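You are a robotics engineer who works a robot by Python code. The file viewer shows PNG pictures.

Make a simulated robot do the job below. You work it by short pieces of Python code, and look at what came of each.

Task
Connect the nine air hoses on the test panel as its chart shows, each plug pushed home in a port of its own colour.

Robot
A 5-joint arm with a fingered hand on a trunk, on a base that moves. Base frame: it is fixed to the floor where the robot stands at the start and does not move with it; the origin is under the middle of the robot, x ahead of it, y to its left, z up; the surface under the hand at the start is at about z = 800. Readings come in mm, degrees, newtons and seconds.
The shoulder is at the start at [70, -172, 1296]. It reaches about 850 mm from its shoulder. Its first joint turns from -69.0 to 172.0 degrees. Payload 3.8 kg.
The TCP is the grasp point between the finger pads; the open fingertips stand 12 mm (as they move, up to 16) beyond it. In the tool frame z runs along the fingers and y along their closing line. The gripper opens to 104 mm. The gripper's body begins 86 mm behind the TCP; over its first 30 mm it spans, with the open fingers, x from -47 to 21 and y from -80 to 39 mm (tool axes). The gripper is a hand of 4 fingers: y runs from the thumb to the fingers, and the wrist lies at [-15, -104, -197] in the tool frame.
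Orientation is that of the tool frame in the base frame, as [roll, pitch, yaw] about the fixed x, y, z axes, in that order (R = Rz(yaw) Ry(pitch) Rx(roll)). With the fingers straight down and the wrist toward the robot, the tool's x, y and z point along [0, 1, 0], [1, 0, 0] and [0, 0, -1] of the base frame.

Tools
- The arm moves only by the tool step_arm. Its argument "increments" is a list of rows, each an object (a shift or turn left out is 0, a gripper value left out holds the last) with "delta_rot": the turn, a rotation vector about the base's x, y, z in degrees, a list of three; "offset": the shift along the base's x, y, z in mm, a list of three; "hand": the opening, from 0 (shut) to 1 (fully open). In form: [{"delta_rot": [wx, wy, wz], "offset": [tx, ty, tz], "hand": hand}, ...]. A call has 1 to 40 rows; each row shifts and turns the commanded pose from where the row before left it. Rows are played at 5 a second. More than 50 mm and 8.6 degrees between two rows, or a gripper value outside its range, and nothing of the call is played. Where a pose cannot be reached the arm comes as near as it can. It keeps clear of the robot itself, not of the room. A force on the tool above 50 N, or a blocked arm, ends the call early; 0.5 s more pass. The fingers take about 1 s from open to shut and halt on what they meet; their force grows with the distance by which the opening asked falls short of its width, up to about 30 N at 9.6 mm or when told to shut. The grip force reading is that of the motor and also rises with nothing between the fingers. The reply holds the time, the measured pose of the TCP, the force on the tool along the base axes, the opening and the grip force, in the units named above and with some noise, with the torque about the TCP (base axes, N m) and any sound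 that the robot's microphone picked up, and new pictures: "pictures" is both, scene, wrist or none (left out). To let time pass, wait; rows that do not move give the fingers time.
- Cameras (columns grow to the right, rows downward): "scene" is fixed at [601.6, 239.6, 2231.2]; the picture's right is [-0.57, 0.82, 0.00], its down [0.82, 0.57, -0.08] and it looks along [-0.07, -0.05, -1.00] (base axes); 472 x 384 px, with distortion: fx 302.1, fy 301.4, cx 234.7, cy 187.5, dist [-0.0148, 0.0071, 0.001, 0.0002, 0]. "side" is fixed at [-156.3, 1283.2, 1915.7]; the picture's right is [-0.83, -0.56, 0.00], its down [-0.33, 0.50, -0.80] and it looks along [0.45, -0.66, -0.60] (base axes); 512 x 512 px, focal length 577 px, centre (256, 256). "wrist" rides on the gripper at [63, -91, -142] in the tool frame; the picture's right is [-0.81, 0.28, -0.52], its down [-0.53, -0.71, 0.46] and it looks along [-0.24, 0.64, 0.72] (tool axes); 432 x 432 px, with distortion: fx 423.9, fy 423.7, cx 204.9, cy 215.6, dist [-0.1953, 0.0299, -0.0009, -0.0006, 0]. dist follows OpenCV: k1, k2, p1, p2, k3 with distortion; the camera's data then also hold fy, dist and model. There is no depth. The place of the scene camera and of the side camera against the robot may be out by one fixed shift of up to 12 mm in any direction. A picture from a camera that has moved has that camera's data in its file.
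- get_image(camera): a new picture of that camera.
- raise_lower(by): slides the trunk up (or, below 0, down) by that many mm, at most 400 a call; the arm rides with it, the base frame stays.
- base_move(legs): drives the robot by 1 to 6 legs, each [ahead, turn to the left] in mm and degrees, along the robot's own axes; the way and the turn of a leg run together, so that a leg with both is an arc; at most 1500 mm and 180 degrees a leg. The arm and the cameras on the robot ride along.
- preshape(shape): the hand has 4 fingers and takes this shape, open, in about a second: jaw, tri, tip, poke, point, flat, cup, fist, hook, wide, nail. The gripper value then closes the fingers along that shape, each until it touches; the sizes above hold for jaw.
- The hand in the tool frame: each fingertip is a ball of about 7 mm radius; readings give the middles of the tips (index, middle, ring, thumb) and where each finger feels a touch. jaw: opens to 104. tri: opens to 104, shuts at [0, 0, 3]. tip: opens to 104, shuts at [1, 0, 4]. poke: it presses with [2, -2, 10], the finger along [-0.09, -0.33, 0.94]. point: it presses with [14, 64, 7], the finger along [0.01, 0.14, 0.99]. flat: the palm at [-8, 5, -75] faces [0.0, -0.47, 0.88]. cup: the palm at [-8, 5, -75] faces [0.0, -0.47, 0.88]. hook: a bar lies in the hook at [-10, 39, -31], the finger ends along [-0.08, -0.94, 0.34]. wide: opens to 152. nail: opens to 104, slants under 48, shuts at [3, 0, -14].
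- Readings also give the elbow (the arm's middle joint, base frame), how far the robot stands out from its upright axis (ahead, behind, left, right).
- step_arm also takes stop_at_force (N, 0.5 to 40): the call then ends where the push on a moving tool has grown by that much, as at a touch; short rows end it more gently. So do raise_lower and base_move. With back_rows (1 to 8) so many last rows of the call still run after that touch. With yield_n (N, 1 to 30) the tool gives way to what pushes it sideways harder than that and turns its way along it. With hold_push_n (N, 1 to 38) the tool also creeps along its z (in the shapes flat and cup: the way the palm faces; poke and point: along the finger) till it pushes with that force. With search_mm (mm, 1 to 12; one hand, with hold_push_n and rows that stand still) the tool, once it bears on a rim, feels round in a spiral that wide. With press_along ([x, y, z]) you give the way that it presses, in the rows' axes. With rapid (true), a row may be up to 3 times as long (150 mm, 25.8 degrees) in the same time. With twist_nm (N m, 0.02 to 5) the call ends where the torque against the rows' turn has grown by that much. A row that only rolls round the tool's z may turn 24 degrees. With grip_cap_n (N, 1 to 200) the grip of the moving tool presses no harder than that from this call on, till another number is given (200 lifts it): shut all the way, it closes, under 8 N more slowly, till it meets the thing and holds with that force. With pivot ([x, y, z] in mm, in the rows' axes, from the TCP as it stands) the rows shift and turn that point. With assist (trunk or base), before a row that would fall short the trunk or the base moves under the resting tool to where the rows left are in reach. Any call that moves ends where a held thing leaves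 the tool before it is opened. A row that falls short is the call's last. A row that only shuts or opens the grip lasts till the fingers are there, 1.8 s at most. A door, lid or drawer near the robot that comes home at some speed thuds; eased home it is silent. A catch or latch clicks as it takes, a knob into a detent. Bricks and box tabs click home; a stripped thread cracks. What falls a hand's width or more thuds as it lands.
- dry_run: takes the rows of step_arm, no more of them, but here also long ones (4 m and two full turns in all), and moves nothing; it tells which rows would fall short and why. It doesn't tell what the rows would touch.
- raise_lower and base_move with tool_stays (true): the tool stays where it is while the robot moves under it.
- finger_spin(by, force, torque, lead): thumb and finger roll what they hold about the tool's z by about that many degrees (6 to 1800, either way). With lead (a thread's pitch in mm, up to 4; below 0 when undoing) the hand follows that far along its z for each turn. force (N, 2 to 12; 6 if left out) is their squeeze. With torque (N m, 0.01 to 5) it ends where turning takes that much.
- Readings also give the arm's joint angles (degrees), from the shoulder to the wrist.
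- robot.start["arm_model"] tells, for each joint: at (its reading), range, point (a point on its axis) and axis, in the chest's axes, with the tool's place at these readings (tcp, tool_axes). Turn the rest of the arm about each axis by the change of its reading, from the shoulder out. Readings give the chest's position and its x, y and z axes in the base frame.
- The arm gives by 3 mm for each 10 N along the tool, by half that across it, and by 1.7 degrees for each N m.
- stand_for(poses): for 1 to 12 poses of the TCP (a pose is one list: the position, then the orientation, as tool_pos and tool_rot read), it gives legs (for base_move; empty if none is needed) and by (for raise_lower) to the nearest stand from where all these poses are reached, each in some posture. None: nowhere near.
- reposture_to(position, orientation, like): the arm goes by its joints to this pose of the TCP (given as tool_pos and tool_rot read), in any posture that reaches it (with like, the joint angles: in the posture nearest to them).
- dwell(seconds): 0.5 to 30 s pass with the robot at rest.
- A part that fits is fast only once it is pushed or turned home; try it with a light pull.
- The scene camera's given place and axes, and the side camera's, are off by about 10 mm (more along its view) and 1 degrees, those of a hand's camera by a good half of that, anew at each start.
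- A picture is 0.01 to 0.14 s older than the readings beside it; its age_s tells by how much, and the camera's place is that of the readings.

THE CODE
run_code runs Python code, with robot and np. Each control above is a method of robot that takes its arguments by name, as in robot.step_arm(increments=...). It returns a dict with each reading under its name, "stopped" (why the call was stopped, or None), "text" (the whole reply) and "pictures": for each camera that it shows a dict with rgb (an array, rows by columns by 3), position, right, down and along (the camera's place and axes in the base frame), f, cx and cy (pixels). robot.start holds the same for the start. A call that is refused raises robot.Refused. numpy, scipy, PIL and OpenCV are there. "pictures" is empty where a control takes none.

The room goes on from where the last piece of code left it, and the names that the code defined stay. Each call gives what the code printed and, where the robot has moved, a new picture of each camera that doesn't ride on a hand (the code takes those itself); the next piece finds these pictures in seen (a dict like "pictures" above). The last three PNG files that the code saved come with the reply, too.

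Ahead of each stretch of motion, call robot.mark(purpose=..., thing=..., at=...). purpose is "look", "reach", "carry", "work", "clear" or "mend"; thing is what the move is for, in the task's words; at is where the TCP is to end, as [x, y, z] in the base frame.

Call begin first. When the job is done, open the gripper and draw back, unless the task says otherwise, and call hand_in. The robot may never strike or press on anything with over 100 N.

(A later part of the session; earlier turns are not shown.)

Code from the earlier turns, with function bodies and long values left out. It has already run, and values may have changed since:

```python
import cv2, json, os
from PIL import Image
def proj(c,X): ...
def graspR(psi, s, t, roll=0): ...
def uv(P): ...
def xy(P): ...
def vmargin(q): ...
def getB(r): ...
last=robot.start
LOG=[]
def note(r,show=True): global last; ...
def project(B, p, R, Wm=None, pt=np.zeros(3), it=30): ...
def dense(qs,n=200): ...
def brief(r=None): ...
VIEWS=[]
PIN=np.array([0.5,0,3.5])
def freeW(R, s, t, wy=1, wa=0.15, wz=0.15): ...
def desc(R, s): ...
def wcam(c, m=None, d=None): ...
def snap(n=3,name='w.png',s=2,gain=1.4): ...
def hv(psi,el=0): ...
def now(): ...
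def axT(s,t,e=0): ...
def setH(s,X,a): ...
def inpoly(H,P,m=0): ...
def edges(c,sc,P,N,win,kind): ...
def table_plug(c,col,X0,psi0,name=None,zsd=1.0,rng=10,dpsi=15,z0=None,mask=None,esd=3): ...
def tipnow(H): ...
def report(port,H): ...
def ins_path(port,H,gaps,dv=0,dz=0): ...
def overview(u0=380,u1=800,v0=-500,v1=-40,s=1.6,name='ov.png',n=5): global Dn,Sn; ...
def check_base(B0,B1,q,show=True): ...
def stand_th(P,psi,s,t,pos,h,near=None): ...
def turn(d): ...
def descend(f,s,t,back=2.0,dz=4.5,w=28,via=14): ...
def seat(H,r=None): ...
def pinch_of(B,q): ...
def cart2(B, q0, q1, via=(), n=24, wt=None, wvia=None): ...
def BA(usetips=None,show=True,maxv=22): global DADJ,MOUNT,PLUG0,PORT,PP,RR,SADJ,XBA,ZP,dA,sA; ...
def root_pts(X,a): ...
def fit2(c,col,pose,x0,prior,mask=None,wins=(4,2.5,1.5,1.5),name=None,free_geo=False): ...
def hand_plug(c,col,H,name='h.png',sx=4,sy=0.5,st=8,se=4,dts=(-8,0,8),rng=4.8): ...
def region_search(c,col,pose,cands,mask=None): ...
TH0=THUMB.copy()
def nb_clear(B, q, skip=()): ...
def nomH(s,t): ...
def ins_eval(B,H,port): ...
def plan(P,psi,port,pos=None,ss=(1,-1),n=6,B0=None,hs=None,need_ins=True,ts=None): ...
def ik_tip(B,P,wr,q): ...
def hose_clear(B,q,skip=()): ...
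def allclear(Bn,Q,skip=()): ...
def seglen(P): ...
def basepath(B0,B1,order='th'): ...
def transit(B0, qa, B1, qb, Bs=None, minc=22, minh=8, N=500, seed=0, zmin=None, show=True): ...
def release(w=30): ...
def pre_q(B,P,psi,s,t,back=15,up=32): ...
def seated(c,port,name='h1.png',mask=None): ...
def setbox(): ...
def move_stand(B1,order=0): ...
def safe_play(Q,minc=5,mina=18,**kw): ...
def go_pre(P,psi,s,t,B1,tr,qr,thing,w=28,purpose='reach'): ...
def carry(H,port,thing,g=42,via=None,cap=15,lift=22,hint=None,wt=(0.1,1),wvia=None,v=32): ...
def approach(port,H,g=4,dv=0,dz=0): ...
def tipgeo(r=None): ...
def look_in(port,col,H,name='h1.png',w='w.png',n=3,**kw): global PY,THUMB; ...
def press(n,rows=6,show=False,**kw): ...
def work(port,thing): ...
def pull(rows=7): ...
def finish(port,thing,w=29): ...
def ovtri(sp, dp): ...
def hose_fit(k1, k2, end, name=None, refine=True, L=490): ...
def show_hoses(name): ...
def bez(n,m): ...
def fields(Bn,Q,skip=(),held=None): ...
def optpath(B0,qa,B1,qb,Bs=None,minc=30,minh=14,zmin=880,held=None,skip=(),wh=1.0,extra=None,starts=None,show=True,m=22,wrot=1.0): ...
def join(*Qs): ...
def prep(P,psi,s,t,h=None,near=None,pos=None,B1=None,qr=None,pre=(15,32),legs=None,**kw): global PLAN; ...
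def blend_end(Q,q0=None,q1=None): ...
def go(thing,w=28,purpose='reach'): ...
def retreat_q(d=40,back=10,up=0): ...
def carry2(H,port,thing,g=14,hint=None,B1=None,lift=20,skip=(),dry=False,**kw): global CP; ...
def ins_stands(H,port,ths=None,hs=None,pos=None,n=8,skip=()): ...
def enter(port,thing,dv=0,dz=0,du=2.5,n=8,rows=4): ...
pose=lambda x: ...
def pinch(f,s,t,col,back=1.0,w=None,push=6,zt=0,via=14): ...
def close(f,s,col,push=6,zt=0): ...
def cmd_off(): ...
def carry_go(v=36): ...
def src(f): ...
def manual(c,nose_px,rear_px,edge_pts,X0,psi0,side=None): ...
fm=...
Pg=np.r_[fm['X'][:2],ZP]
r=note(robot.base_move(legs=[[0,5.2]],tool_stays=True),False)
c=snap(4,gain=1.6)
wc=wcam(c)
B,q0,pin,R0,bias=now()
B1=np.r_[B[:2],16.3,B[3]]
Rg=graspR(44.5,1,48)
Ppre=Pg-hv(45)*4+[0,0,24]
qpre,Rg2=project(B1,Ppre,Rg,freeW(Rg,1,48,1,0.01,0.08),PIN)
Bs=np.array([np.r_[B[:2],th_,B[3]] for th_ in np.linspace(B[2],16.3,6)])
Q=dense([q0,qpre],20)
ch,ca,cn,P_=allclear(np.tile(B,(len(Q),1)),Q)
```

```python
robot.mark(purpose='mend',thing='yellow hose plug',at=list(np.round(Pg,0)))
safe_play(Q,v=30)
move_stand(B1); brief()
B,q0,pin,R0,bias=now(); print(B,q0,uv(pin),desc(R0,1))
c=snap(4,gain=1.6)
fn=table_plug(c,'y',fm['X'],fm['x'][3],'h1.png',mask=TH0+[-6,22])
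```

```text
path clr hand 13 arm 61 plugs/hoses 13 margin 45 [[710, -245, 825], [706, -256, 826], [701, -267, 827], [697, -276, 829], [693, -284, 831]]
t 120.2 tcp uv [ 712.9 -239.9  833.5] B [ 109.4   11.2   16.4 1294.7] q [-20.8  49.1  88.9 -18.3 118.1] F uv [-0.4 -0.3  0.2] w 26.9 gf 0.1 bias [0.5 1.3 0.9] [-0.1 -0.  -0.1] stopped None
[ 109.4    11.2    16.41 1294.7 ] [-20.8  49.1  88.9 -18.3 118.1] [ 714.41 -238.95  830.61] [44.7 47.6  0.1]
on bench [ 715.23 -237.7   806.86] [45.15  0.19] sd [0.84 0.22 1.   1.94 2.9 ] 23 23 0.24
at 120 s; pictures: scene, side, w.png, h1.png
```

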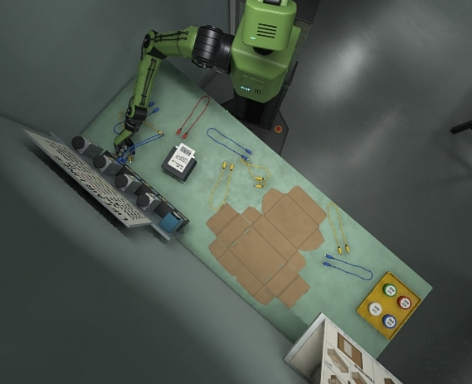

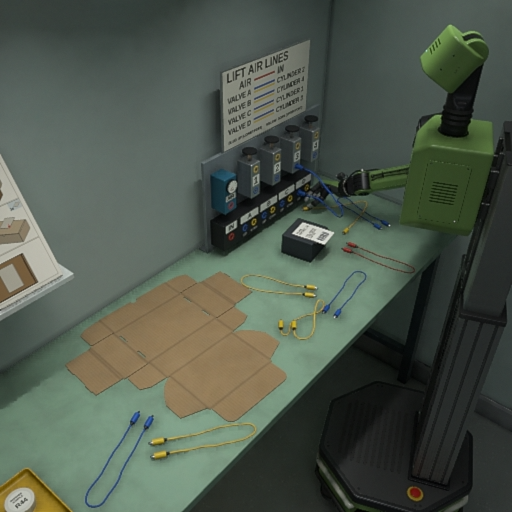

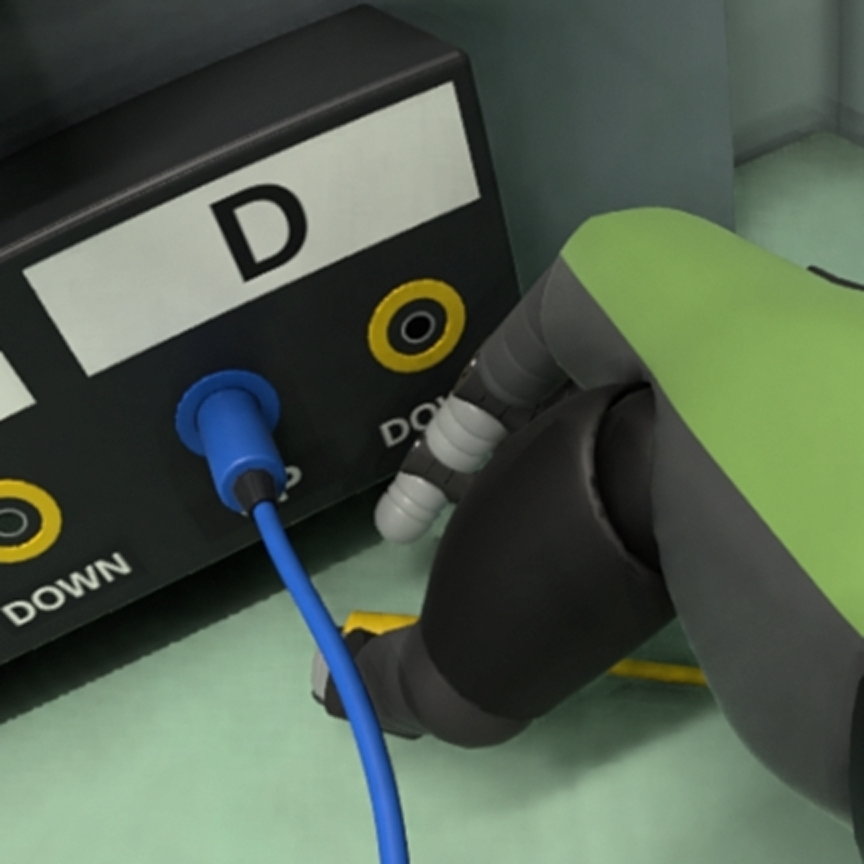

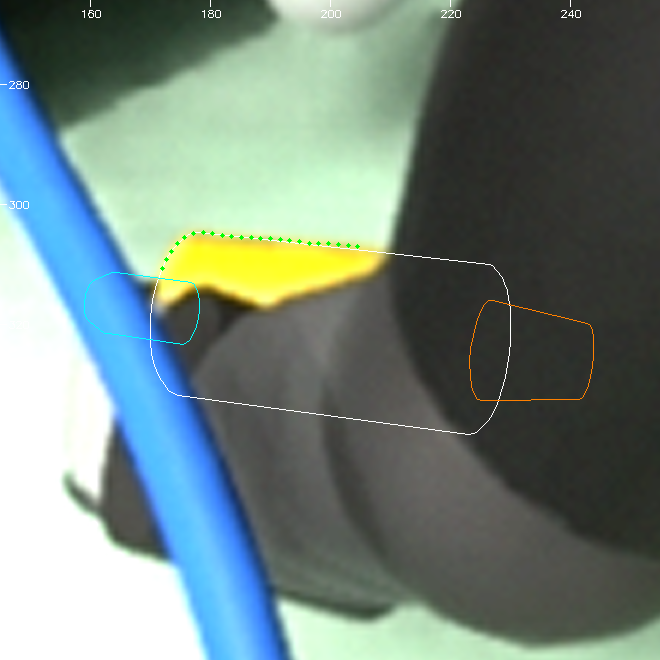

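```python
f=dict(X=(fn['X']+fm['X'])/2,x=(fn['x']+fm['x'])/2)
robot.mark(purpose='mend',thing='yellow hose plug',at=list(np.round(f['X'],0)))
CAP=200
H=pinch(f,1,48,'y',back=1.0,push=5.5,via=10)
CAP=15
```

```text
pinch pose [45.3 49.7  0. ] [-18.22  44.96  82.21 -11.42 114.55] {'table_hand': 1, 'manifold_hand': 12}
path: hand clr 3 (at 0.99) arm 73 tcp 11 joint margin 45; tcp uv [[713, -241, 833], [712, -242, 830], [712, -243, 827], [712, -243, 824], [711, -243, 821], [712, -243, 819], [712, -243, 816], [712, -242, 813]] [ 713. -242.  811.]
pressed [-1.3, -0.8, 8.9] pinch z 808.9 [[-3.8, 20.6, 11.0], None, None, [-4.0, -24.1, 10.8]]
t 123.9 tcp uv [ 713.8 -241.9  808.9] B [ 108.2   11.3   16.3 1297.6] q [-17.8  44.5  81.4 -10.6 113.9] F uv [-1.5 -2.2  6.7] w 17.5 gf 29.9 bias [ 1.9 -0.1 -0.9] [ 0.1 -0.   0.1] stopped None
expected in hand [ 1.31 -0.5   5.2 ] 50.0 -0.0 [[1.0, 11.7, 2.5], [-8.8, -2.2, -58.3], [-25.1, -4.6, -65.0], [2.4, -9.2, 1.6]]
in hand [ 1.13  1.05  3.29 49.89 -0.09] sd [0.4  0.58 1.15 1.91 1.67] 35 35 0.39
rings {'Dy': ([-0.9, 0.3], 11.57, 48)}
plug centre from the tips middle: along 0.6, outward 1.2; tips apart 21.0 w 17.5 gf 29.9 [[0.9, 7.8, 3.6], None, None, [1.5, -5.0, 1.7]]
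   e from the tips 0.6
at 124 s; pictures: scene, side, w.png, h1.png
```

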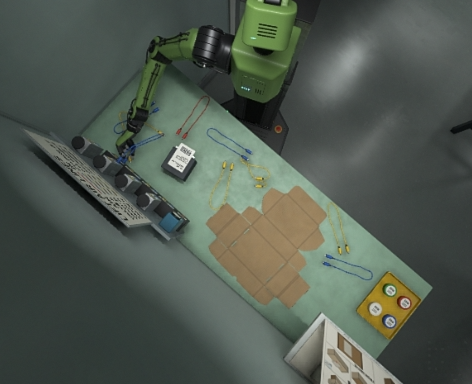

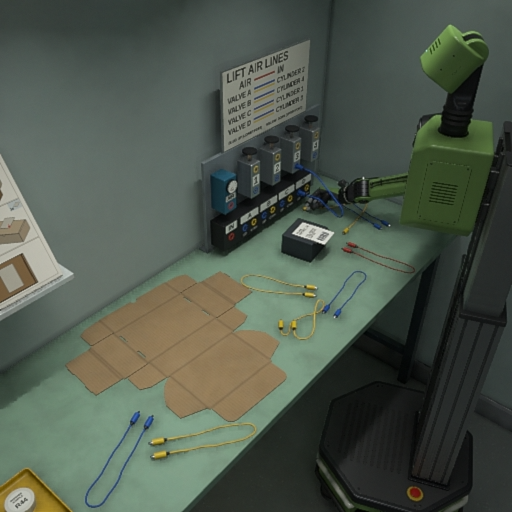

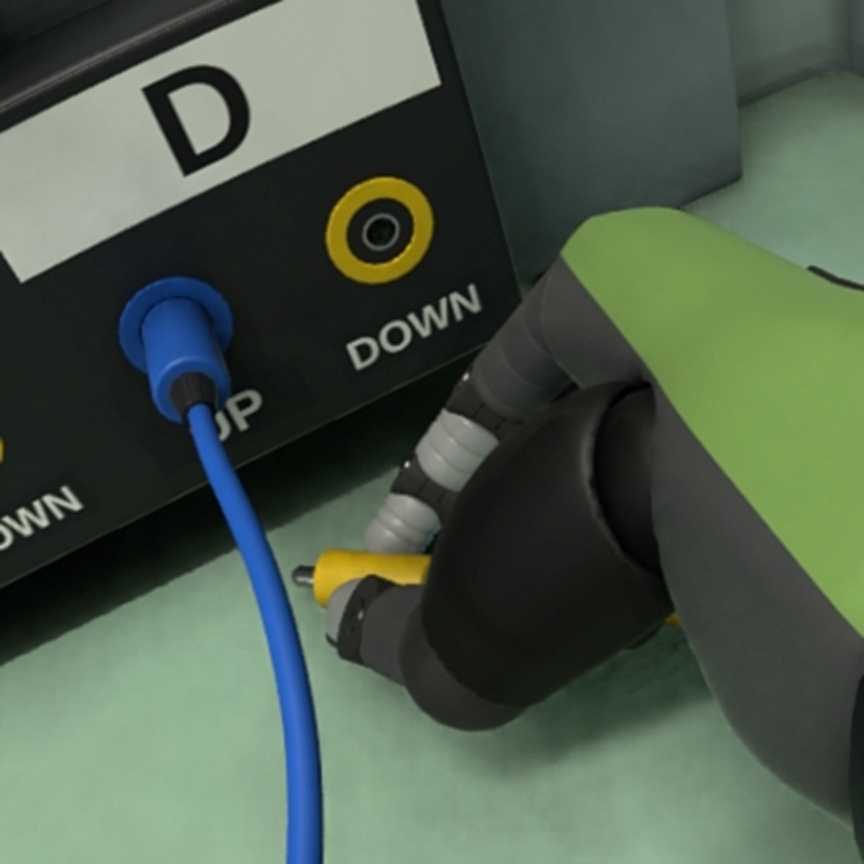

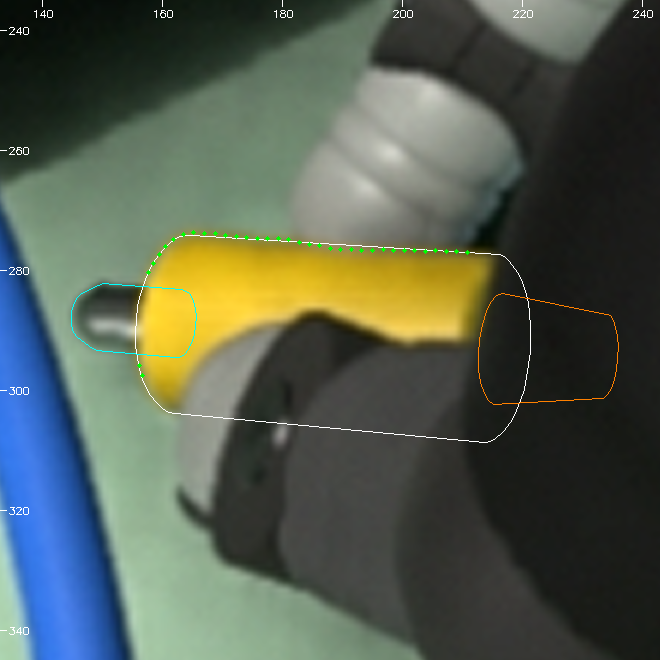

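```python
carry2(H,'Dy','yellow hose plug',g=7,hint=18,wh=2,m=24,minh=8,minc=16,zmin=830,lift=16,starts=((0.5,0),(0.5,[690,-265,840])),dry=True)
tr=CP['tr']; Q=tr['Q1']; B=getB(last); ch,ca,cn,P_=allclear(np.tile(B,(len(Q),1)),Q); print(tr['move'],ch.round(0),cn.round(0),P_[::3].round(0).tolist(),vmargin(Q).min())
```

```text
roll 21 [-17.  47. 106. -68. 161.] clr [24, 85, 17]
path cost 417 order 0 length 57 clr hand 10 (inner 10) arm 74 hoses 8 (inner 8) margin 11 mid q [-23.  49.  98. -39. 144.] 
   pinch [[711, -242, 824], [712, -245, 827], [711, -249, 831], [708, -252, 836], [706, -256, 841], [704, -261, 849], [702, -266, 859], [697, -271, 870]]
False [12. 12. 12. 12. 12. 12. 13. 13. 13. 13. 13. 13. 13. 14. 14. 14. 14. 14. 14. 14. 15. 15. 15. 15. 15. 15. 16. 16. 16. 16. 16. 16. 17. 17. 17. 17. 17. 18. 18.
 18. 18. 18. 18. 19. 19. 19. 19. 19. 20. 20. 20. 20. 20. 21. 21. 21. 21. 21. 22. 22. 22. 22. 23. 23. 23. 23. 23. 23. 23. 23. 24. 24. 24. 24. 24. 24. 24. 24.
 24. 24. 25. 25. 25. 25. 25. 25. 25. 25. 25. 25. 25. 26. 26. 26. 26. 26. 26. 26. 26. 26. 26. 26. 26. 26. 26. 27. 27. 27. 27. 27. 27. 27. 27. 27. 27. 27. 27.
 27. 28. 28. 28. 28. 28. 28. 28. 28. 28. 28. 28. 29. 29. 29. 29. 29. 29. 29. 30. 30. 30. 30. 30. 30. 30. 31. 31. 31. 31. 31. 32. 32. 32. 32. 32. 33. 33. 33.
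 33. 34. 34. 34.] [21. 20. 20. 20. 20. 20. 20. 19. 19. 19. 19. 19. 18. 18. 18. 18. 18. 18. 17. 17. 17. 17. 17. 17. 16. 16. 16. 16. 16. 16. 15. 15. 15. 15. 15. 15. 15. 14. 14.
 14. 14. 14. 14. 14. 14. 13. 13. 13. 13. 13. 13. 13. 13. 12. 12. 12. 12. 12. 12. 12. 12. 12. 12. 12. 12. 11. 11. 11. 11. 11. 11. 11. 11. 11. 11. 11. 11. 11.
 11. 11. 11. 11. 11. 11. 11. 11. 11. 11. 11. 11. 11. 11. 11. 11. 11. 11. 11. 11. 11. 11. 10. 10. 10. 10. 10. 10. 10. 10. 10. 10. 10. 10. 10. 10. 10. 11. 11.
 11. 11. 11. 11. 11. 11. 11. 12. 12. 12. 12. 12. 12. 12. 12. 12. 12. 12. 13. 13. 13. 13. 13. 13. 13. 14. 14. 14. 14. 14. 15. 15. 15. 15. 16. 16. 16. 16. 17.
 17. 17. 18. 18.] [[711.0, -242.0, 824.0], [712.0, -243.0, 824.0], [712.0, -243.0, 824.0], [712.0, -244.0, 825.0], [712.0, -244.0, 825.0], [712.0, -244.0, 826.0], [712.0, -245.0, 826.0], [712.0, -245.0, 827.0], [712.0, -246.0, 827.0], [712.0, -246.0, 828.0], [712.0, -247.0, 828.0], [712.0, -247.0, 829.0], [711.0, -247.0, 829.0], [711.0, -248.0, 830.0], [711.0, -248.0, 830.0], [711.0, -249.0, 831.0], [710.0, -249.0, 831.0], [710.0, -250.0, 832.0], [710.0, -250.0, 833.0], [709.0, -251.0, 833.0], [709.0, -251.0, 834.0], [709.0, -252.0, 835.0], [708.0, -252.0, 835.0], [708.0, -253.0, 836.0], [708.0, -253.0, 837.0], [707.0, -254.0, 838.0], [707.0, -254.0, 838.0], [707.0, -255.0, 839.0], [706.0, -255.0, 840.0], [706.0, -256.0, 841.0], [706.0, -256.0, 842.0], [706.0, -257.0, 843.0], [705.0, -258.0, 844.0], [705.0, -258.0, 845.0], [705.0, -259.0, 846.0], [705.0, -259.0, 847.0], [705.0, -260.0, 848.0], [704.0, -261.0, 849.0], [704.0, -261.0, 850.0], [704.0, -262.0, 852.0], [704.0, -262.0, 853.0], [703.0, -263.0, 854.0], [703.0, -264.0, 855.0], [703.0, -264.0, 856.0], [702.0, -265.0, 858.0], [702.0, -266.0, 859.0], [701.0, -266.0, 860.0], [701.0,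 -267.0, 862.0], [700.0, -267.0, 863.0], [700.0, -268.0, 864.0], [699.0, -269.0, 866.0], [699.0, -269.0, 867.0], [698.0, -270.0, 868.0], [697.0, -271.0, 870.0]] 11.125520535664691
at 124 s; pictures: none, as the robot has not moved
```

```python
carry_go()
H1=look_in('Dy','y',H)
```

```text
command offset [-2.39  0.42 -2.21]
  path clr hand -4 arm 73 plugs/hoses 10 margin 12 [[714, -240, 808], [712, -246, 828], [707, -254, 840], [702, -265, 859], [715, -271, 872]]
t 126.7 tcp uv [ 712.3 -270.9  870.4] B [ 109.5   11.2   16.4 1296.5] q [-13.6  45.3 103.4 -68.5 157.4] F uv [-0.1  0.2 -0.2] w 15.0 gf 7.0 bias [ 0.4 -0.1 -0.4] [0.  0.1 0.1] stopped None
in hand [-0.12  0.88  5.87 49.19 -1.1 ] sd [0.48 0.57 1.38 2.32 3.09] 40 40 0.39
rings {'Dy': ([-0.3, 0.7], 11.92, 46)}
plug centre from the tips middle: along 1.9, outward 3.3; tips apart 22.5 w 15.0 gf 7.0 [[0.6, 8.1, 4.0], None, None, [1.1, -5.1, 4.6]]
   e from the tips -7.4
nose-port uv [-5.9  1.8 -3.2] axis off deg [0.7 0.9]
at 128 s; pictures: scene, side, w.png, h1.png
```

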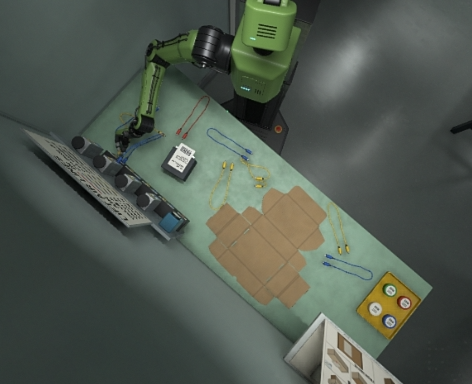

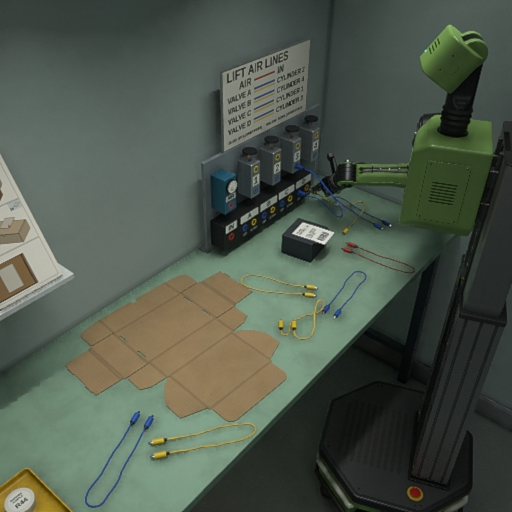

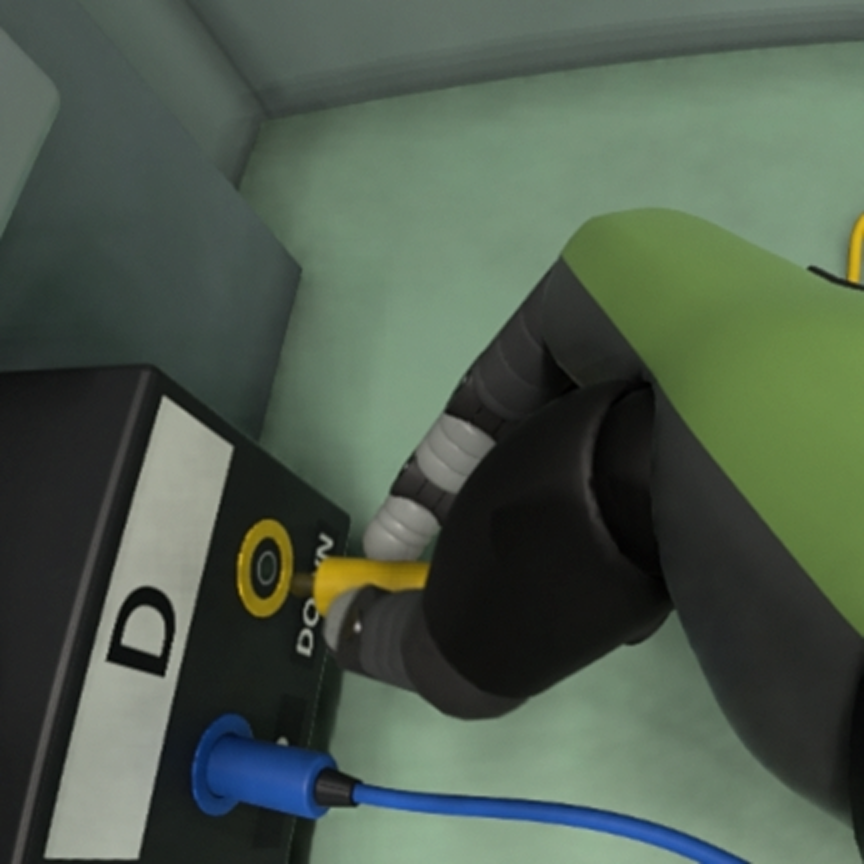

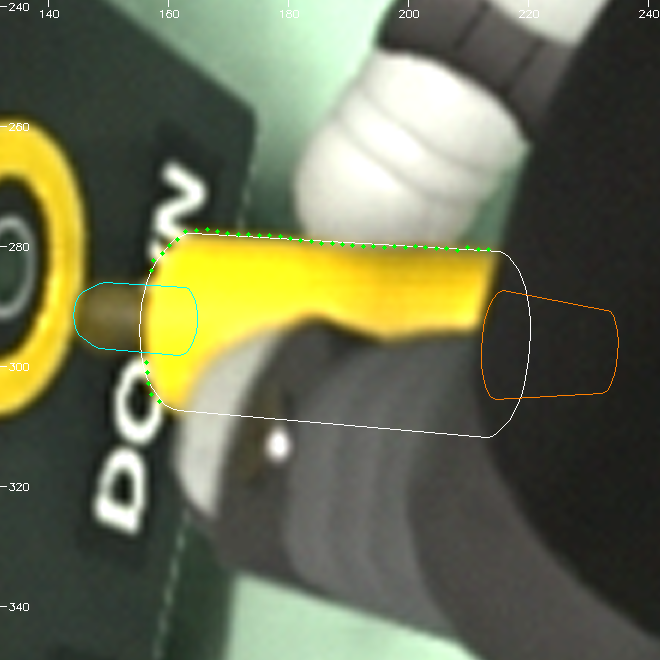

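```python
def contact(r=None,t=49,s=1):
    r=r or last; ft=np.array(r['fingertips']); tc=r.get('touch')
    a=axT(s,t); dn=np.cross(a,[0,1,0]); dn*=np.sign(dn[2])
    if not(tc and tc[0] and tc[3]): print('no two touches',tc); return
    out=[]
    for i in (0,3):
        d=np.array(tc[i])-ft[i]; out.append((round(float(d@a),1),round(float(d@dn),1),round(float(d[1]),1)))
    dt=np.array(tc[0])-np.array(tc[3])
    print('t',r['time_s'],'tips',ft[0],ft[3],'touch-tip (along,out,y)',out,'touch gap',np.round([dt@a,dt@dn,dt[1]],1),'gf',r['grasp_force'],'w',r['gripper_width'],'F',uv(r['ft_force']).round(1))
for r_ in LOG[-70:]:
    try:
        if r_.get('touch') and r_['touch'][0] and r_['touch'][3] and r_['grasp_force']>2: contact(r_)
    except Exception as e: print(type(r_),e); break
```

```text
t 12.2 tips [0.3 9.4 4.1] [ -1.  -12.4   3.5] touch-tip (along,out,y) [(1.2, -0.7, -3.7), (1.1, -0.8, 4.7)] touch gap [ 1.4 -0.5 13.4] gf 13.1 w 8.5 F [-0.3  0.1  0.6]
t 16.2 tips [0.3 9.4 4.1] [  0.1 -11.9   3.6] touch-tip (along,out,y) [(1.3, -1.0, -3.7), (0.5, -0.1, 4.4)] touch gap [ 1.3 -0.7 13.2] gf 13.9 w 8.3 F [-0.1 -0.4  0.9]
t 17.7 tips [0.3 9.4 4.1] [  0.1 -11.9   3.6] touch-tip (along,out,y) [(1.4, -0.4, -3.9), (1.1, -1.3, 4.4)] touch gap [ 0.8  1.1 13. ] gf 13.8 w 8.3 F [ 0.1 -0.7  0.6]
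t 29.6 tips [ 1.3 12.5  5. ] [ -0.2 -13.4   3.4] touch-tip (along,out,y) [(1.3, 1.9, -3.0), (0.6, 0.2, 6.4)] touch gap [ 2.9  1.6 16.5] gf 30.0 w 4.8 F [1.2 2.3 4.4]
t 32.9 tips [ 1.2 10.6  5.2] [  0.8 -12.7   3.1] touch-tip (along,out,y) [(-1.0, 0.1, -4.2), (-0.2, -0.1, 5.9)] touch gap [ 1.1  1.2 13.2] gf 6.8 w 6.5 F [-0.6 -0.1 -0.5]
t 35.1 tips [ 3.3 11.   4.6] [  0.7 -11.8   3. ] touch-tip (along,out,y) [(-1.1, 0.9, -3.6), (0.4, 0.2, 4.1)] touch gap [ 1.4 -0.2 15.1] gf 13.8 w 6.4 F [-0.  -0.6  0.1]
t 37.2 tips [ 1.3 11.7  4.6] [  3.2 -10.8   2.4] touch-tip (along,out,y) [(-0.4, -1.0, -4.6), (-1.0, 1.3, 4.7)] touch gap [ 1.   0.6 13.2] gf 27.0 w 4.5 F [-1.6 -0.2 -0.3]
t 39.3 tips [ 1.3 11.6  5.6] [ 1.4 -9.   1.8] touch-tip (along,out,y) [(-1.0, -1.0, -2.5), (0.8, 0.4, 4.0)] touch gap [ 1.   1.1 14.1] gf 29.8 w 4.9 F [-2.8 -0.5 -0.4]
t 40.8 tips [ 1.3 11.6  5.6] [  2.1 -10.1   2.7] touch-tip (along,out,y) [(-0.8, -1.0, -3.9), (-0.2, 1.1, 5.1)] touch gap [ 1.   0.4 12.7] gf 30.0 w 4.9 F [-2.9 -1.4  3.7]
t 42.1 tips [ 1.3 11.6  5.6] [ 0.5 -9.8  1.9] touch-tip (along,out,y) [(-1.6, -0.1, -3.4), (1.1, -0.1, 5.4)] touch gap [ 0.6  1.8 12.6] gf 26.4 w 4.8 F [-2.2 -1.4 -0.5]
t 43.5 tips [ 1.3 11.6  5.6] [ 0.5 -9.8  1.9] touch-tip (along,out,y) [(-1.6, -1.2, -4.6), (1.5, 0.5, 5.5)] touch gap [ 0.2  0.1 11.3] gf 30.0 w 5.5 F [-11.1   0.    1.3]
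t 44.9 tips [ 1.5 12.2  4.3] [ 0.5 -9.8  1.9] touch-tip (along,out,y) [(-0.3, 0.0, -3.6), (1.4, -0.4, 5.1)] touch gap [ 0.8  1.2 13.3] gf 30.3 w 5.8 F [-16.6   2.    1.2]
t 47.0 tips [ 1.5 12.2  4.3] [-1.6 -9.3  1.7] touch-tip (along,out,y) [(-2.0, 0.8, -4.4), (2.0, 0.6, 3.7)] touch gap [ 0.  -0.5 13.4] gf 30.2 w 5.2 F [ 6.9 -2.8  2.4]
t 59.5 tips [ 1.  10.9  4.5] [-0.9 -9.4  2.1] touch-tip (along,out,y) [(1.2, 0.5, -2.9), (1.1, -0.0, 3.9)] touch gap [ 3.2  0.6 13.5] gf 30.2 w 4.0 F [ 0.3 -0.4  5. ]
t 62.4 tips [ 1.  10.9  4.5] [  0.8 -12.6   3.3] touch-tip (along,out,y) [(0.7, -0.7, -5.1), (1.2, 0.6, 5.3)] touch gap [ 0.5 -0.6 13.1] gf 6.8 w 5.1 F [-0.4  0.9 -0.3]
t 64.5 tips [ 1.3 10.3  4.7] [  0.8 -12.6   3.3] touch-tip (along,out,y) [(0.4, -0.5, -4.1), (0.2, 0.5, 4.3)] touch gap [ 1.5 -0.4 14.5] gf 12.9 w 4.3 F [ 0.1 -0.1 -0.2]
t 67.5 tips [ 0.7 10.3  4.5] [  0.7 -12.4   2.5] touch-tip (along,out,y) [(0.0, 0.1, -3.2), (1.2, -0.0, 5.5)] touch gap [ 0.3  1.5 14. ] gf 9.5 w 4.4 F [ 0.3  0.5 -0.7]
t 68.8 tips [ 0.7 10.3  4.5] [  0.7 -12.4   2.5] touch-tip (along,out,y) [(0.5, -0.5, -3.0), (0.9, 1.1, 5.3)] touch gap [ 1.  -0.3 14.4] gf 10.1 w 4.4 F [-0.   0.3  0.4]
t 70.3 tips [ 1.1 10.3  5.3] [  0.7 -12.4   2.5] touch-tip (along,out,y) [(-1.2, 0.2, -4.1), (1.2, 1.2, 5.6)] touch gap [-0.   0.5 13. ] gf 21.9 w 4.1 F [-5.5  0.9 -1. ]
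t 72.6 tips [ 1.1 10.3  5.3] [  0.6 -11.3   3.7] touch-tip (along,out,y) [(-0.7, -0.3, -3.6), (0.5, -0.3, 4.4)] touch gap [ 0.3  0.7 13.6] gf 22.5 w 4.1 F [-16.2   2.5   0.6]
t 74.4 tips [ 1.1 10.3  5.3] [ -0.6 -10.8   3.1] touch-tip (along,out,y) [(-1.2, -0.3, -3.4), (0.7, 0.1, 4.6)] touch gap [ 0.8 -0.2 13.1] gf 22.2 w 3.7 F [ 5.   0.6 -1.1]
t 99.2 tips [ 0.1 10.9  3.7] [  1.  -12.4   2.1] touch-tip (along,out,y) [(0.6, 0.0, -5.4), (0.7, 1.2, 5.6)] touch gap [ 0.5  0.6 12.3] gf 10.0 w 11.3 F [0.6 0.5 1.6]
t 103.4 tips [1.7 9.9 4.2] [  1.  -12.4   2.1] touch-tip (along,out,y) [(-0.9, 1.2, -3.7), (1.3, 1.8, 5.4)] touch gap [-0.2  0.2 13.2] gf 9.9 w 11.4 F [ 0.2 -0.4 -0.6]
t 114.0 tips [ 0.9 12.2  5.2] [  1.4 -13.2   4.4] touch-tip (along,out,y) [(0.5, 4.0, -1.3), (0.9, 5.2, 0.5)] touch gap [-0.2 -0.3 23.6] gf 10.8 w 4.1 F [1.1 0.2 5.2]
t 122.4 tips [ 1.1 20.2  3.7] [  1.2 -21.6   1.8] touch-tip (along,out,y) [(2.3, 8.5, 0.4), (3.4, 9.8, -2.5)] touch gap [ 0.3 -0.  44.7] gf 6.0 w 30.9 F [-1.2 -0.9  8.9]
t 123.9 tips [ 1.  11.7  2.5] [ 2.4 -9.2  1.6] touch-tip (along,out,y) [(0.8, 0.8, -3.9), (-0.5, 0.7, 4.2)] touch gap [ 1.   1.7 12.8] gf 29.9 w 17.5 F [-1.5 -2.2  6.7]
t 126.7 tips [ 1.7 11.5  3.7] [  0.6 -10.8   0.8] touch-tip (along,out,y) [(-0.5, 1.0, -3.4), (3.2, 2.1, 5.7)] touch gap [-0.8 -0.  13.2] gf 7.0 w 15.0 F [-0.1  0.2 -0.2]
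at 128 s; pictures: none, as the robot has not moved
```

```python
for r_ in LOG:
    t_=r_['time_s']
    if (7<t_<13) or (24<t_<33.5) or (55<t_<63) or (93<t_<104) or (109<t_<116) or t_>121:
        print(t_,'z',r_['tool_pos'][2],'F',r_['ft_force'],'w',r_['gripper_width'],'gf',r_['grasp_force'],r_['fingertips'],r_.get('touch'))
```

```text
8.9 z 815.3 F [-0.2, 0.7, -0.6] w 28.7 gf 0.1 [[1.2, 21.2, 3.9], [-9.1, -3.9, -47.3], [-24.5, -6.4, -55.3], [-0.1, -22.6, 2.6]] None
10.4 z 812.2 F [-0.6, -0.1, -0.2] w 29.7 gf 0.0 [[1.2, 21.2, 3.9], [-9.1, -3.9, -47.3], [-24.5, -6.4, -55.3], [-0.8, -21.6, 3.4]] [None, None, None, [2.6, -25.7, 11.8]]
12.2 z 813.0 F [-0.3, 0.1, 0.6] w 8.5 gf 13.1 [[0.3, 9.4, 4.1], [-8.5, -4.1, -51.3], [-25.3, -7.0, -59.9], [-1.0, -12.4, 3.5]] [[1.6, 5.7, 4.5], None, None, [0.3, -7.7, 3.8]]
26.0 z 840.7 F [0.7, 0.6, -0.5] w 27.3 gf 0.1 [[0.1, 22.5, 4.3], [-8.2, -2.5, -46.7], [-25.0, -7.2, -54.4], [-0.8, -23.0, 3.2]] None
27.2 z 813.2 F [-0.4, -0.1, -0.5] w 26.4 gf 0.1 [[-0.1, 20.8, 4.3], [-8.2, -3.9, -47.2], [-25.0, -7.2, -54.4], [-0.8, -22.7, 3.9]] None
28.5 z 809.9 F [-0.1, -0.1, 3.3] w 26.5 gf 0.1 [[-0.1, 20.8, 4.3], [-8.2, -3.9, -47.2], [-25.0, -7.2, -54.4], [-1.0, -21.8, 2.5]] [[3.2, 22.6, 13.2], None, None, [3.4, -25.8, 11.9]]
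29.6 z 811.4 F [1.4, 2.2, 4.4] w 4.8 gf 30.0 [[1.3, 12.5, 5.0], [-8.2, -3.9, -47.2], [-25.2, -6.1, -55.8], [-0.2, -13.4, 3.4]] [[0.7, 9.5, 7.2], None, None, [0.0, -7.0, 4.0]]
32.9 z 871.9 F [-0.6, 0.0, -0.5] w 6.5 gf 6.8 [[1.2, 10.6, 5.2], [-8.0, -1.9, -59.2], [-26.4, -4.3, -66.1], [0.8, -12.7, 3.1]] [[0.5, 6.4, 4.5], None, None, [0.7, -6.8, 2.9]]
55.4 z 840.9 F [-0.5, 0.6, -0.4] w 28.1 gf 0.0 [[0.7, 20.8, 4.4], [-8.9, -3.8, -47.5], [-24.9, -6.7, -55.4], [-0.6, -22.3, 2.7]] None
56.6 z 813.8 F [0.0, -0.3, -0.5] w 28.1 gf 0.1 [[0.7, 20.8, 4.4], [-8.9, -3.8, -47.5], [-24.9, -6.7, -55.4], [-0.6, -22.3, 2.7]] None
57.6 z 809.7 F [-0.5, -0.9, 3.4] w 27.5 gf 0.2 [[0.7, 20.8, 4.4], [-8.9, -3.8, -47.5], [-24.9, -6.7, -55.4], [-1.7, -21.6, 3.3]] [[3.2, 23.0, 12.5], None, None, [2.7, -25.8, 11.6]]
58.3 z 810.7 F [0.7, 0.0, 4.8] w 10.0 gf 0.1 [[-0.3, 15.4, 5.6], [-8.9, -3.8, -47.5], [-24.9, -6.7, -55.4], [0.4, -14.9, 2.7]] [[3.2, 16.7, 12.8], None, None, [3.0, -17.0, 12.2]]
59.5 z 810.8 F [0.3, -0.4, 5.0] w 4.0 gf 30.2 [[1.0, 10.9, 4.5], [-8.8, -3.1, -54.8], [-24.5, -6.8, -62.4], [-0.9, -9.4, 2.1]] [[1.4, 8.0, 5.7], None, None, [-0.2, -5.5, 2.9]]
62.4 z 985.0 F [-0.3, 0.9, -0.3] w 5.1 gf 6.8 [[1.0, 10.9, 4.5], [-9.2, -2.5, -59.3], [-25.5, -3.7, -66.8], [0.8, -12.6, 3.3]] [[2.0, 5.8, 4.6], None, None, [1.2, -7.3, 4.6]]
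93.8 z 811.6 F [-0.4, -0.4, 0.9] w 26.0 gf 0.1 [[0.5, 18.4, 3.9], [-8.8, -3.1, -47.6], [-25.4, -7.2, -56.3], [0.7, -20.3, 3.0]] [None, None, None, [-5.2, -22.5, 10.6]]
99.2 z 810.0 F [0.6, 0.4, 1.6] w 11.3 gf 10.0 [[0.1, 10.9, 3.7], [-9.0, -1.3, -57.5], [-24.8, -4.4, -65.2], [1.0, -12.4, 2.1]] [[0.5, 5.5, 4.2], None, None, [0.6, -6.8, 3.4]]
103.4 z 872.8 F [0.2, -0.4, -0.6] w 11.4 gf 9.9 [[1.7, 9.9, 4.2], [-9.0, -1.3, -57.5], [-24.8, -4.4, -65.2], [1.0, -12.4, 2.1]] [[0.2, 6.2, 4.3], None, None, [0.5, -7.0, 4.3]]
110.7 z 833.7 F [0.3, 0.6, 0.5] w 26.4 gf 0.1 [[0.0, 20.0, 4.2], [-8.9, -4.0, -47.7], [-25.2, -6.8, -55.7], [-0.4, -21.9, 3.0]] None
112.0 z 811.4 F [0.3, -1.3, 1.8] w 26.4 gf 0.0 [[0.0, 20.0, 4.2], [-8.9, -4.0, -47.7], [-25.2, -6.8, -55.7], [0.4, -21.2, 3.0]] [None, None, None, [-5.4, -22.8, 12.3]]
112.9 z 810.0 F [-0.2, 0.2, 7.3] w 27.7 gf 0.1 [[1.2, 19.9, 4.0], [-8.9, -4.0, -47.7], [-25.2, -6.8, -55.7], [1.3, -21.0, 2.7]] [[-4.9, 20.9, 11.0], None, None, [-3.8, -23.7, 12.2]]
114.0 z 811.8 F [1.1, 0.1, 5.2] w 4.1 gf 10.8 [[0.9, 12.2, 5.2], [-8.9, -4.0, -47.7], [-25.2, -6.8, -55.7], [1.4, -13.2, 4.4]] [[-1.8, 10.9, 8.2], None, None, [-1.9, -12.7, 8.5]]
115.2 z 827.5 F [-0.8, -0.7, 0.6] w 0.2 gf 8.0 [[0.9, 6.6, 4.1], [-9.4, -4.0, -48.7], [-25.2, -6.8, -55.7], [-0.4, -7.0, 2.4]] None
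121.3 z 812.8 F [-0.3, -0.3, -0.6] w 26.9 gf 0.0 [[-0.1, 20.2, 4.3], [-9.4, -3.4, -47.4], [-25.2, -6.8, -55.7], [-0.7, -21.6, 3.2]] None
122.4 z 810.6 F [-1.3, -0.8, 8.9] w 30.9 gf 6.0 [[1.1, 20.2, 3.7], [-9.4, -3.4, -47.4], [-25.2, -6.8, -55.7], [1.2, -21.6, 1.8]] [[-3.8, 20.6, 11.0], None, None, [-4.0, -24.1, 10.8]]
123.9 z 808.9 F [-1.7, -2.0, 6.7] w 17.5 gf 29.9 [[1.0, 11.7, 2.5], [-8.8, -2.2, -58.3], [-25.1, -4.6, -65.0], [2.4, -9.2, 1.6]] [[0.9, 7.8, 3.6], None, None, [1.5, -5.0, 1.7]]
126.7 z 870.4 F [-0.1, 0.2, -0.2] w 15.0 gf 7.0 [[1.7, 11.5, 3.7], [-8.0, -2.3, -58.9], [-25.6, -4.3, -66.4], [0.6, -10.8, 0.8]] [[0.6, 8.1, 4.0], None, None, [1.1, -5.1, 4.6]]
at 128 s; pictures: none, as the robot has not moved
```

```python
for r_ in LOG:
    t_=r_['time_s']
    if (15<t_<21) or (33<t_<48) or (63<t_<75) or (103<t_<108.5):
        ft=np.array(r_['fingertips'])
        print(t_,'uv',uv(r_['tool_pos']).round(1),'F',uv(r_['ft_force']).round(1),'w',r_['gripper_width'],'gf',r_['grasp_force'],ft[0],ft[3],r_.get('touch'),r_.get('heard'),r_['stopped'])
print(len(VIEWS),[ (round(v['r']['time_s'],1) if 'r' in v else None) for v in VIEWS][-40:], list(VIEWS[-1].keys()))
```

```text
16.2 uv [ 676.  -223.4  867.6] F [-0.1 -0.4  0.9] w 8.3 gf 13.9 [0.3 9.4 4.1] [  0.1 -11.9   3.6] [[1.9, 5.7, 4.4], None, None, [0.5, -7.5, 3.9]] None None
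17.7 uv [ 721.6 -221.1  872.4] F [ 0.1 -0.7  0.6] w 8.3 gf 13.8 [0.3 9.4 4.1] [  0.1 -11.9   3.6] [[1.5, 5.5, 4.9], None, None, [1.8, -7.5, 3.6]] None None
19.9 uv [ 732.9 -219.2  871.1] F [-0.6 -0.3  0. ] w 0.2 gf 24.1 [2.1 5.2 3.9] [ 0.2 -7.5  2. ] [None, None, [-36.3, 24.1, -30.3], None] None stopped in row 9: the held thing left the tool; the commanded pose is now the measured one
35.1 uv [ 716.3 -221.4  870.9] F [-0.  -0.6  0.1] w 6.4 gf 13.8 [ 3.3 11.   4.6] [  0.7 -11.8   3. ] [[1.9, 7.4, 4.3], None, None, [0.8, -7.7, 3.4]] None None
37.2 uv [ 721.1 -221.1  871.5] F [-1.6 -0.2 -0.3] w 4.5 gf 27.0 [ 1.3 11.7  4.6] [  3.2 -10.8   2.4] [[1.8, 7.1, 3.6], None, None, [1.6, -6.1, 2.5]] None stopped in row 8: the force on the tool changed by as much as was asked; the commanded pose now lies on the row's line, as far along as the tool got
39.3 uv [ 723.8 -221.7  871.8] F [-2.8 -0.5 -0.4] w 4.9 gf 29.8 [ 1.3 11.6  5.6] [ 1.4 -9.   1.8] [[1.4, 9.1, 4.2], None, None, [1.6, -5.0, 2.7]] None stopped in row 8: the force on the tool changed by as much as was asked; the commanded pose now lies on the row's line, as far along as the tool got
40.8 uv [ 723.7 -221.5  871.3] F [-2.9 -1.4  3.7] w 4.9 gf 30.0 [ 1.3 11.6  5.6] [  2.1 -10.1   2.7] [[1.5, 7.7, 4.3], None, None, [1.1, -5.0, 3.3]] None None
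42.1 uv [ 722.9 -224.6  872.8] F [-2.2 -1.4 -0.5] w 4.8 gf 26.4 [ 1.3 11.6  5.6] [ 0.5 -9.8  1.9] [[0.3, 8.2, 4.3], None, None, [1.3, -4.4, 2.7]] None None
43.5 uv [ 726.6 -224.2  873.8] F [-11.1   0.    1.3] w 5.5 gf 30.0 [ 1.3 11.6  5.6] [ 0.5 -9.8  1.9] [[1.2, 7.0, 3.6], None, None, [1.1, -4.3, 3.4]] None None
44.9 uv [ 729.8 -223.3  873.1] F [-16.6   2.    1.2] w 5.8 gf 30.3 [ 1.5 12.2  4.3] [ 0.5 -9.8  1.9] [[1.3, 8.6, 4.1], None, None, [1.7, -4.7, 2.7]] snap None
47.0 uv [ 725.4 -223.   872.9] F [ 6.9 -2.8  2.4] w 5.2 gf 30.2 [ 1.5 12.2  4.3] [-1.6 -9.3  1.7] [[-0.4, 7.8, 3.3], None, None, [-0.8, -5.6, 3.6]] None None
64.5 uv [ 714.  -196.3  989.8] F [ 0.1 -0.1 -0.2] w 4.3 gf 12.9 [ 1.3 10.3  4.7] [  0.8 -12.6   3.3] [[1.9, 6.2, 4.7], None, None, [0.6, -8.3, 3.8]] None None
67.5 uv [ 714.3 -191.3  990.2] F [ 0.3  0.5 -0.7] w 4.4 gf 9.5 [ 0.7 10.3  4.5] [  0.7 -12.4   2.5] [[0.6, 7.1, 4.6], None, None, [1.5, -6.9, 3.4]] None None
68.8 uv [ 713.6 -194.1  989.8] F [-0.   0.3  0.4] w 4.4 gf 10.1 [ 0.7 10.3  4.5] [  0.7 -12.4   2.5] [[1.4, 7.3, 4.5], None, None, [0.5, -7.1, 3.9]] None None
70.3 uv [ 718.5 -195.4  989.4] F [-5.5  0.9 -1. ] w 4.1 gf 21.9 [ 1.1 10.3  5.3] [  0.7 -12.4   2.5] [[0.2, 6.2, 4.5], None, None, [0.6, -6.8, 4.2]] None None
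72.6 uv [ 727.6 -195.1  991.2] F [-16.2   2.5   0.6] w 4.1 gf 22.5 [ 1.1 10.3  5.3] [  0.6 -11.3   3.7] [[0.9, 6.7, 4.6], None, None, [1.2, -6.9, 3.9]] snap None
74.4 uv [ 724.2 -195.2  991.2] F [ 5.   0.6 -1.1] w 3.7 gf 22.2 [ 1.1 10.3  5.3] [ -0.6 -10.8   3.1] [[0.5, 6.9, 4.2], None, None, [-0.2, -6.2, 3.7]] None None
103.4 uv [ 711.8 -273.4  872.8] F [ 0.2 -0.4 -0.6] w 11.4 gf 9.9 [1.7 9.9 4.2] [  1.  -12.4   2.1] [[0.2, 6.2, 4.3], None, None, [0.5, -7.0, 4.3]] None None
105.7 uv [ 720.4 -274.1  873. ] F [-0.6 -0.9  0.3] w 0.0 gf 2.9 [0.8 6.6 4.9] [ 0.  -8.3  2.8] None None stopped in row 4: the held thing left the tool; the commanded pose is now the measured one
106.9 uv [ 707.9 -265.1  853.2] F [ 1.1 -0.1 -0.6] w 25.0 gf 0.0 [ 0.  20.   4.2] [ -0.2 -21.2   3.2] None None None
108.2 uv [ 637.4 -382.5  851.9] F [ 0.2 -0.6  0.2] w 26.4 gf 0.1 [ 0.  20.   4.2] [ -0.4 -21.9   3. ] None None None
45 [None, None, None, None, None, None, None, None, None, None, None, None, None, None, None, None, None, None, None, None, None, None, None, None, None, None, None, None, None, None, None, None, None, None, None, None, None, None, None, None] ['position', 'right', 'down', 'along', 'f', 'cx', 'cy', 'fy', 'dist', 'model', 'age_s', 'rgb', 'read', 'raw', 'p', 'R', 'rings', 'pl', 'rg']
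at 128 s; pictures: none, as the robot has not moved
```

```python
work('Dy','yellow hose plug')
rows=[{'offset':list(xy([0.8,-1.3,1.4]))},{'offset':list(xy([1.0,-0.8,0.8]))},{'offset':list(xy([1.0,0,0]))}]
r=note(robot.step_arm(increments=rows,stop_at_force=2.0),False); brief(); contact()
H2=look_in('Dy','y',H1)
```

```text
t 129.4 tcp uv [ 712.3 -271.1  870.3] B [ 109.4   11.2   16.4 1296.5] q [-13.6  45.3 103.3 -68.4 157.4] F uv [0.5 1.  0.3] w 0.3 gf 0.0 bias [ 0.4  0.  -0.1] [0.  0.1 0.1] stopped stopped in row 2: the held thing left the tool; the commanded pose is now the measured one
no two touches None
in-hand fit failed
rings {'Dy': ([-0.5, 0.3], 11.97, 44)}
at 129 s; pictures: scene, side, w.png
```

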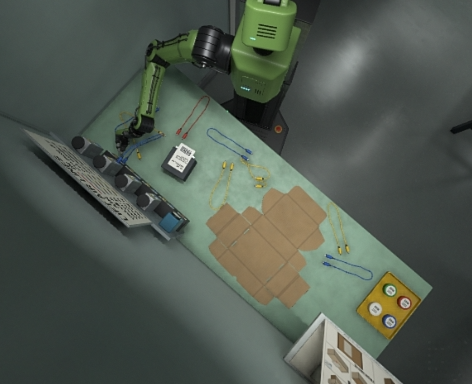

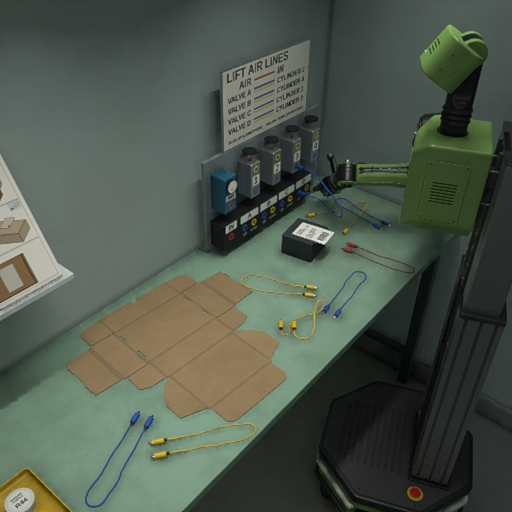

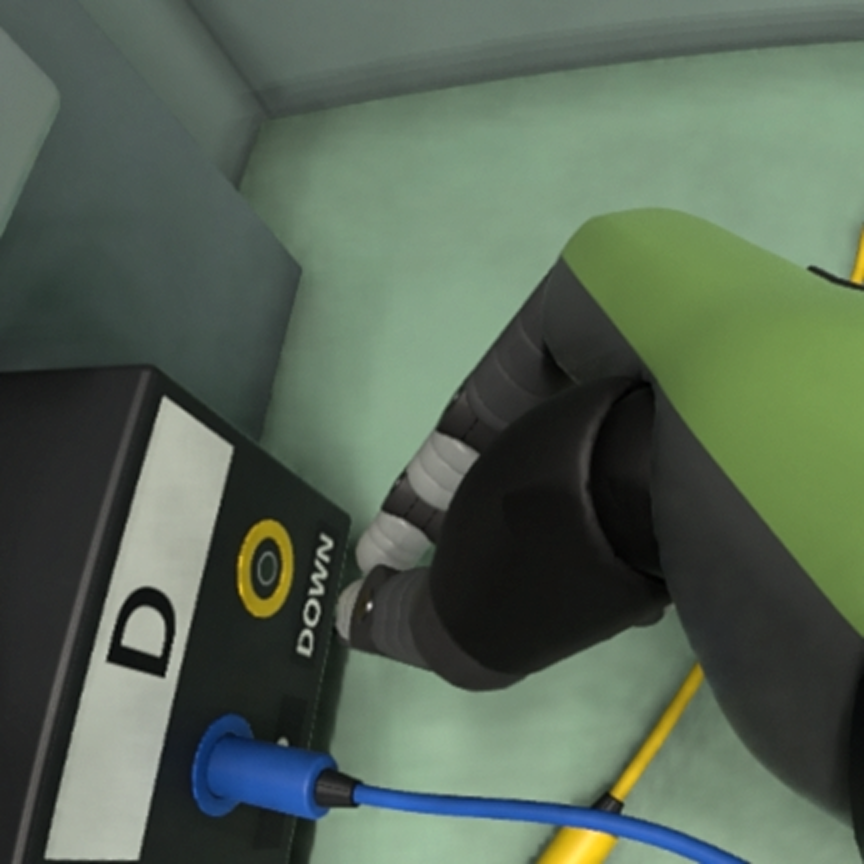

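```python
sel=[]
for i,v in enumerate(VIEWS):
    rd=v['read']; 
    print(i,rd['time_s'],rd['gripper_width'],rd['grasp_force'],end=' | ')
    if rd['grasp_force']>2 and rd['gripper_width']>1: sel.append(i)
print(sel)
tiles=[]
for i in sel[:24]:
    v=VIEWS[i]; im=np.clip(v['rgb'][190:380,130:300].astype(float)*1.7,0,255).astype(np.uint8); im=cv2.resize(im,None,fx=2,fy=2,interpolation=cv2.INTER_CUBIC)
    cv2.putText(im,'%.1f w%.0f g%.0f'%(v['read']['time_s'],v['read']['gripper_width'],v['read']['grasp_force']),(4,18),0,0.6,(255,0,255),2); tiles.append(im)
def sheet(tiles,n,name):
    tiles=list(tiles)
    while len(tiles)%n: tiles.append(np.zeros_like(tiles[0]))
    Image.fromarray(np.vstack([np.hstack(tiles[i:i+n]) for i in range(0,len(tiles),n)])).save(name)
sheet(tiles[:12],4,'a.png'); sheet(tiles[12:],4,'b.png')
```

```text
0 0.0 103.7 0.0 | 1 2.8 104.0 0.0 | 2 5.8 32.1 7.0 | 3 8.9 28.7 0.1 | 4 12.2 8.5 13.1 | 5 16.2 8.3 13.9 | 6 17.7 8.3 13.8 | 7 19.9 0.2 24.1 | 8 26.0 27.3 0.1 | 9 28.5 26.5 0.1 | 10 29.6 4.8 30.0 | 11 32.9 6.5 6.8 | 12 35.1 6.4 13.8 | 13 37.2 4.5 27.0 | 14 39.3 4.9 29.8 | 15 40.8 4.9 30.0 | 16 42.1 4.8 26.4 | 17 43.5 5.5 30.0 | 18 44.9 5.8 30.3 | 19 47.0 5.2 30.2 | 20 49.3 29.7 0.0 | 21 55.4 28.1 0.0 | 22 58.3 10.0 0.1 | 23 59.5 4.0 30.2 | 24 62.4 5.1 6.8 | 25 64.5 4.3 12.9 | 26 64.5 4.3 12.9 | 27 67.5 4.4 9.5 | 28 68.8 4.4 10.1 | 29 70.3 4.1 21.9 | 30 72.6 4.1 22.5 | 31 76.8 29.3 0.0 | 32 91.5 26.8 0.1 | 33 99.2 11.3 10.0 | 34 103.4 11.4 9.9 | 35 105.7 0.0 2.9 | 36 105.7 0.0 2.9 | 37 110.7 26.4 0.1 | 38 114.0 4.1 10.8 | 39 115.2 0.2 8.0 | 40 116.2 26.5 0.0 | 41 117.4 26.9 0.0 | 42 120.2 26.9 0.1 | 43 123.9 17.5 29.9 | 44 126.7 15.0 7.0 | 45 129.4 0.3 0.0 | [2, 4, 5, 6, 10, 11, 12, 13, 14, 15, 16, 17, 18, 19, 23, 24, 25, 26, 27, 28, 29, 30, 33, 34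, 38, 43, 44]
at 129 s; pictures: a.png, b.png
```

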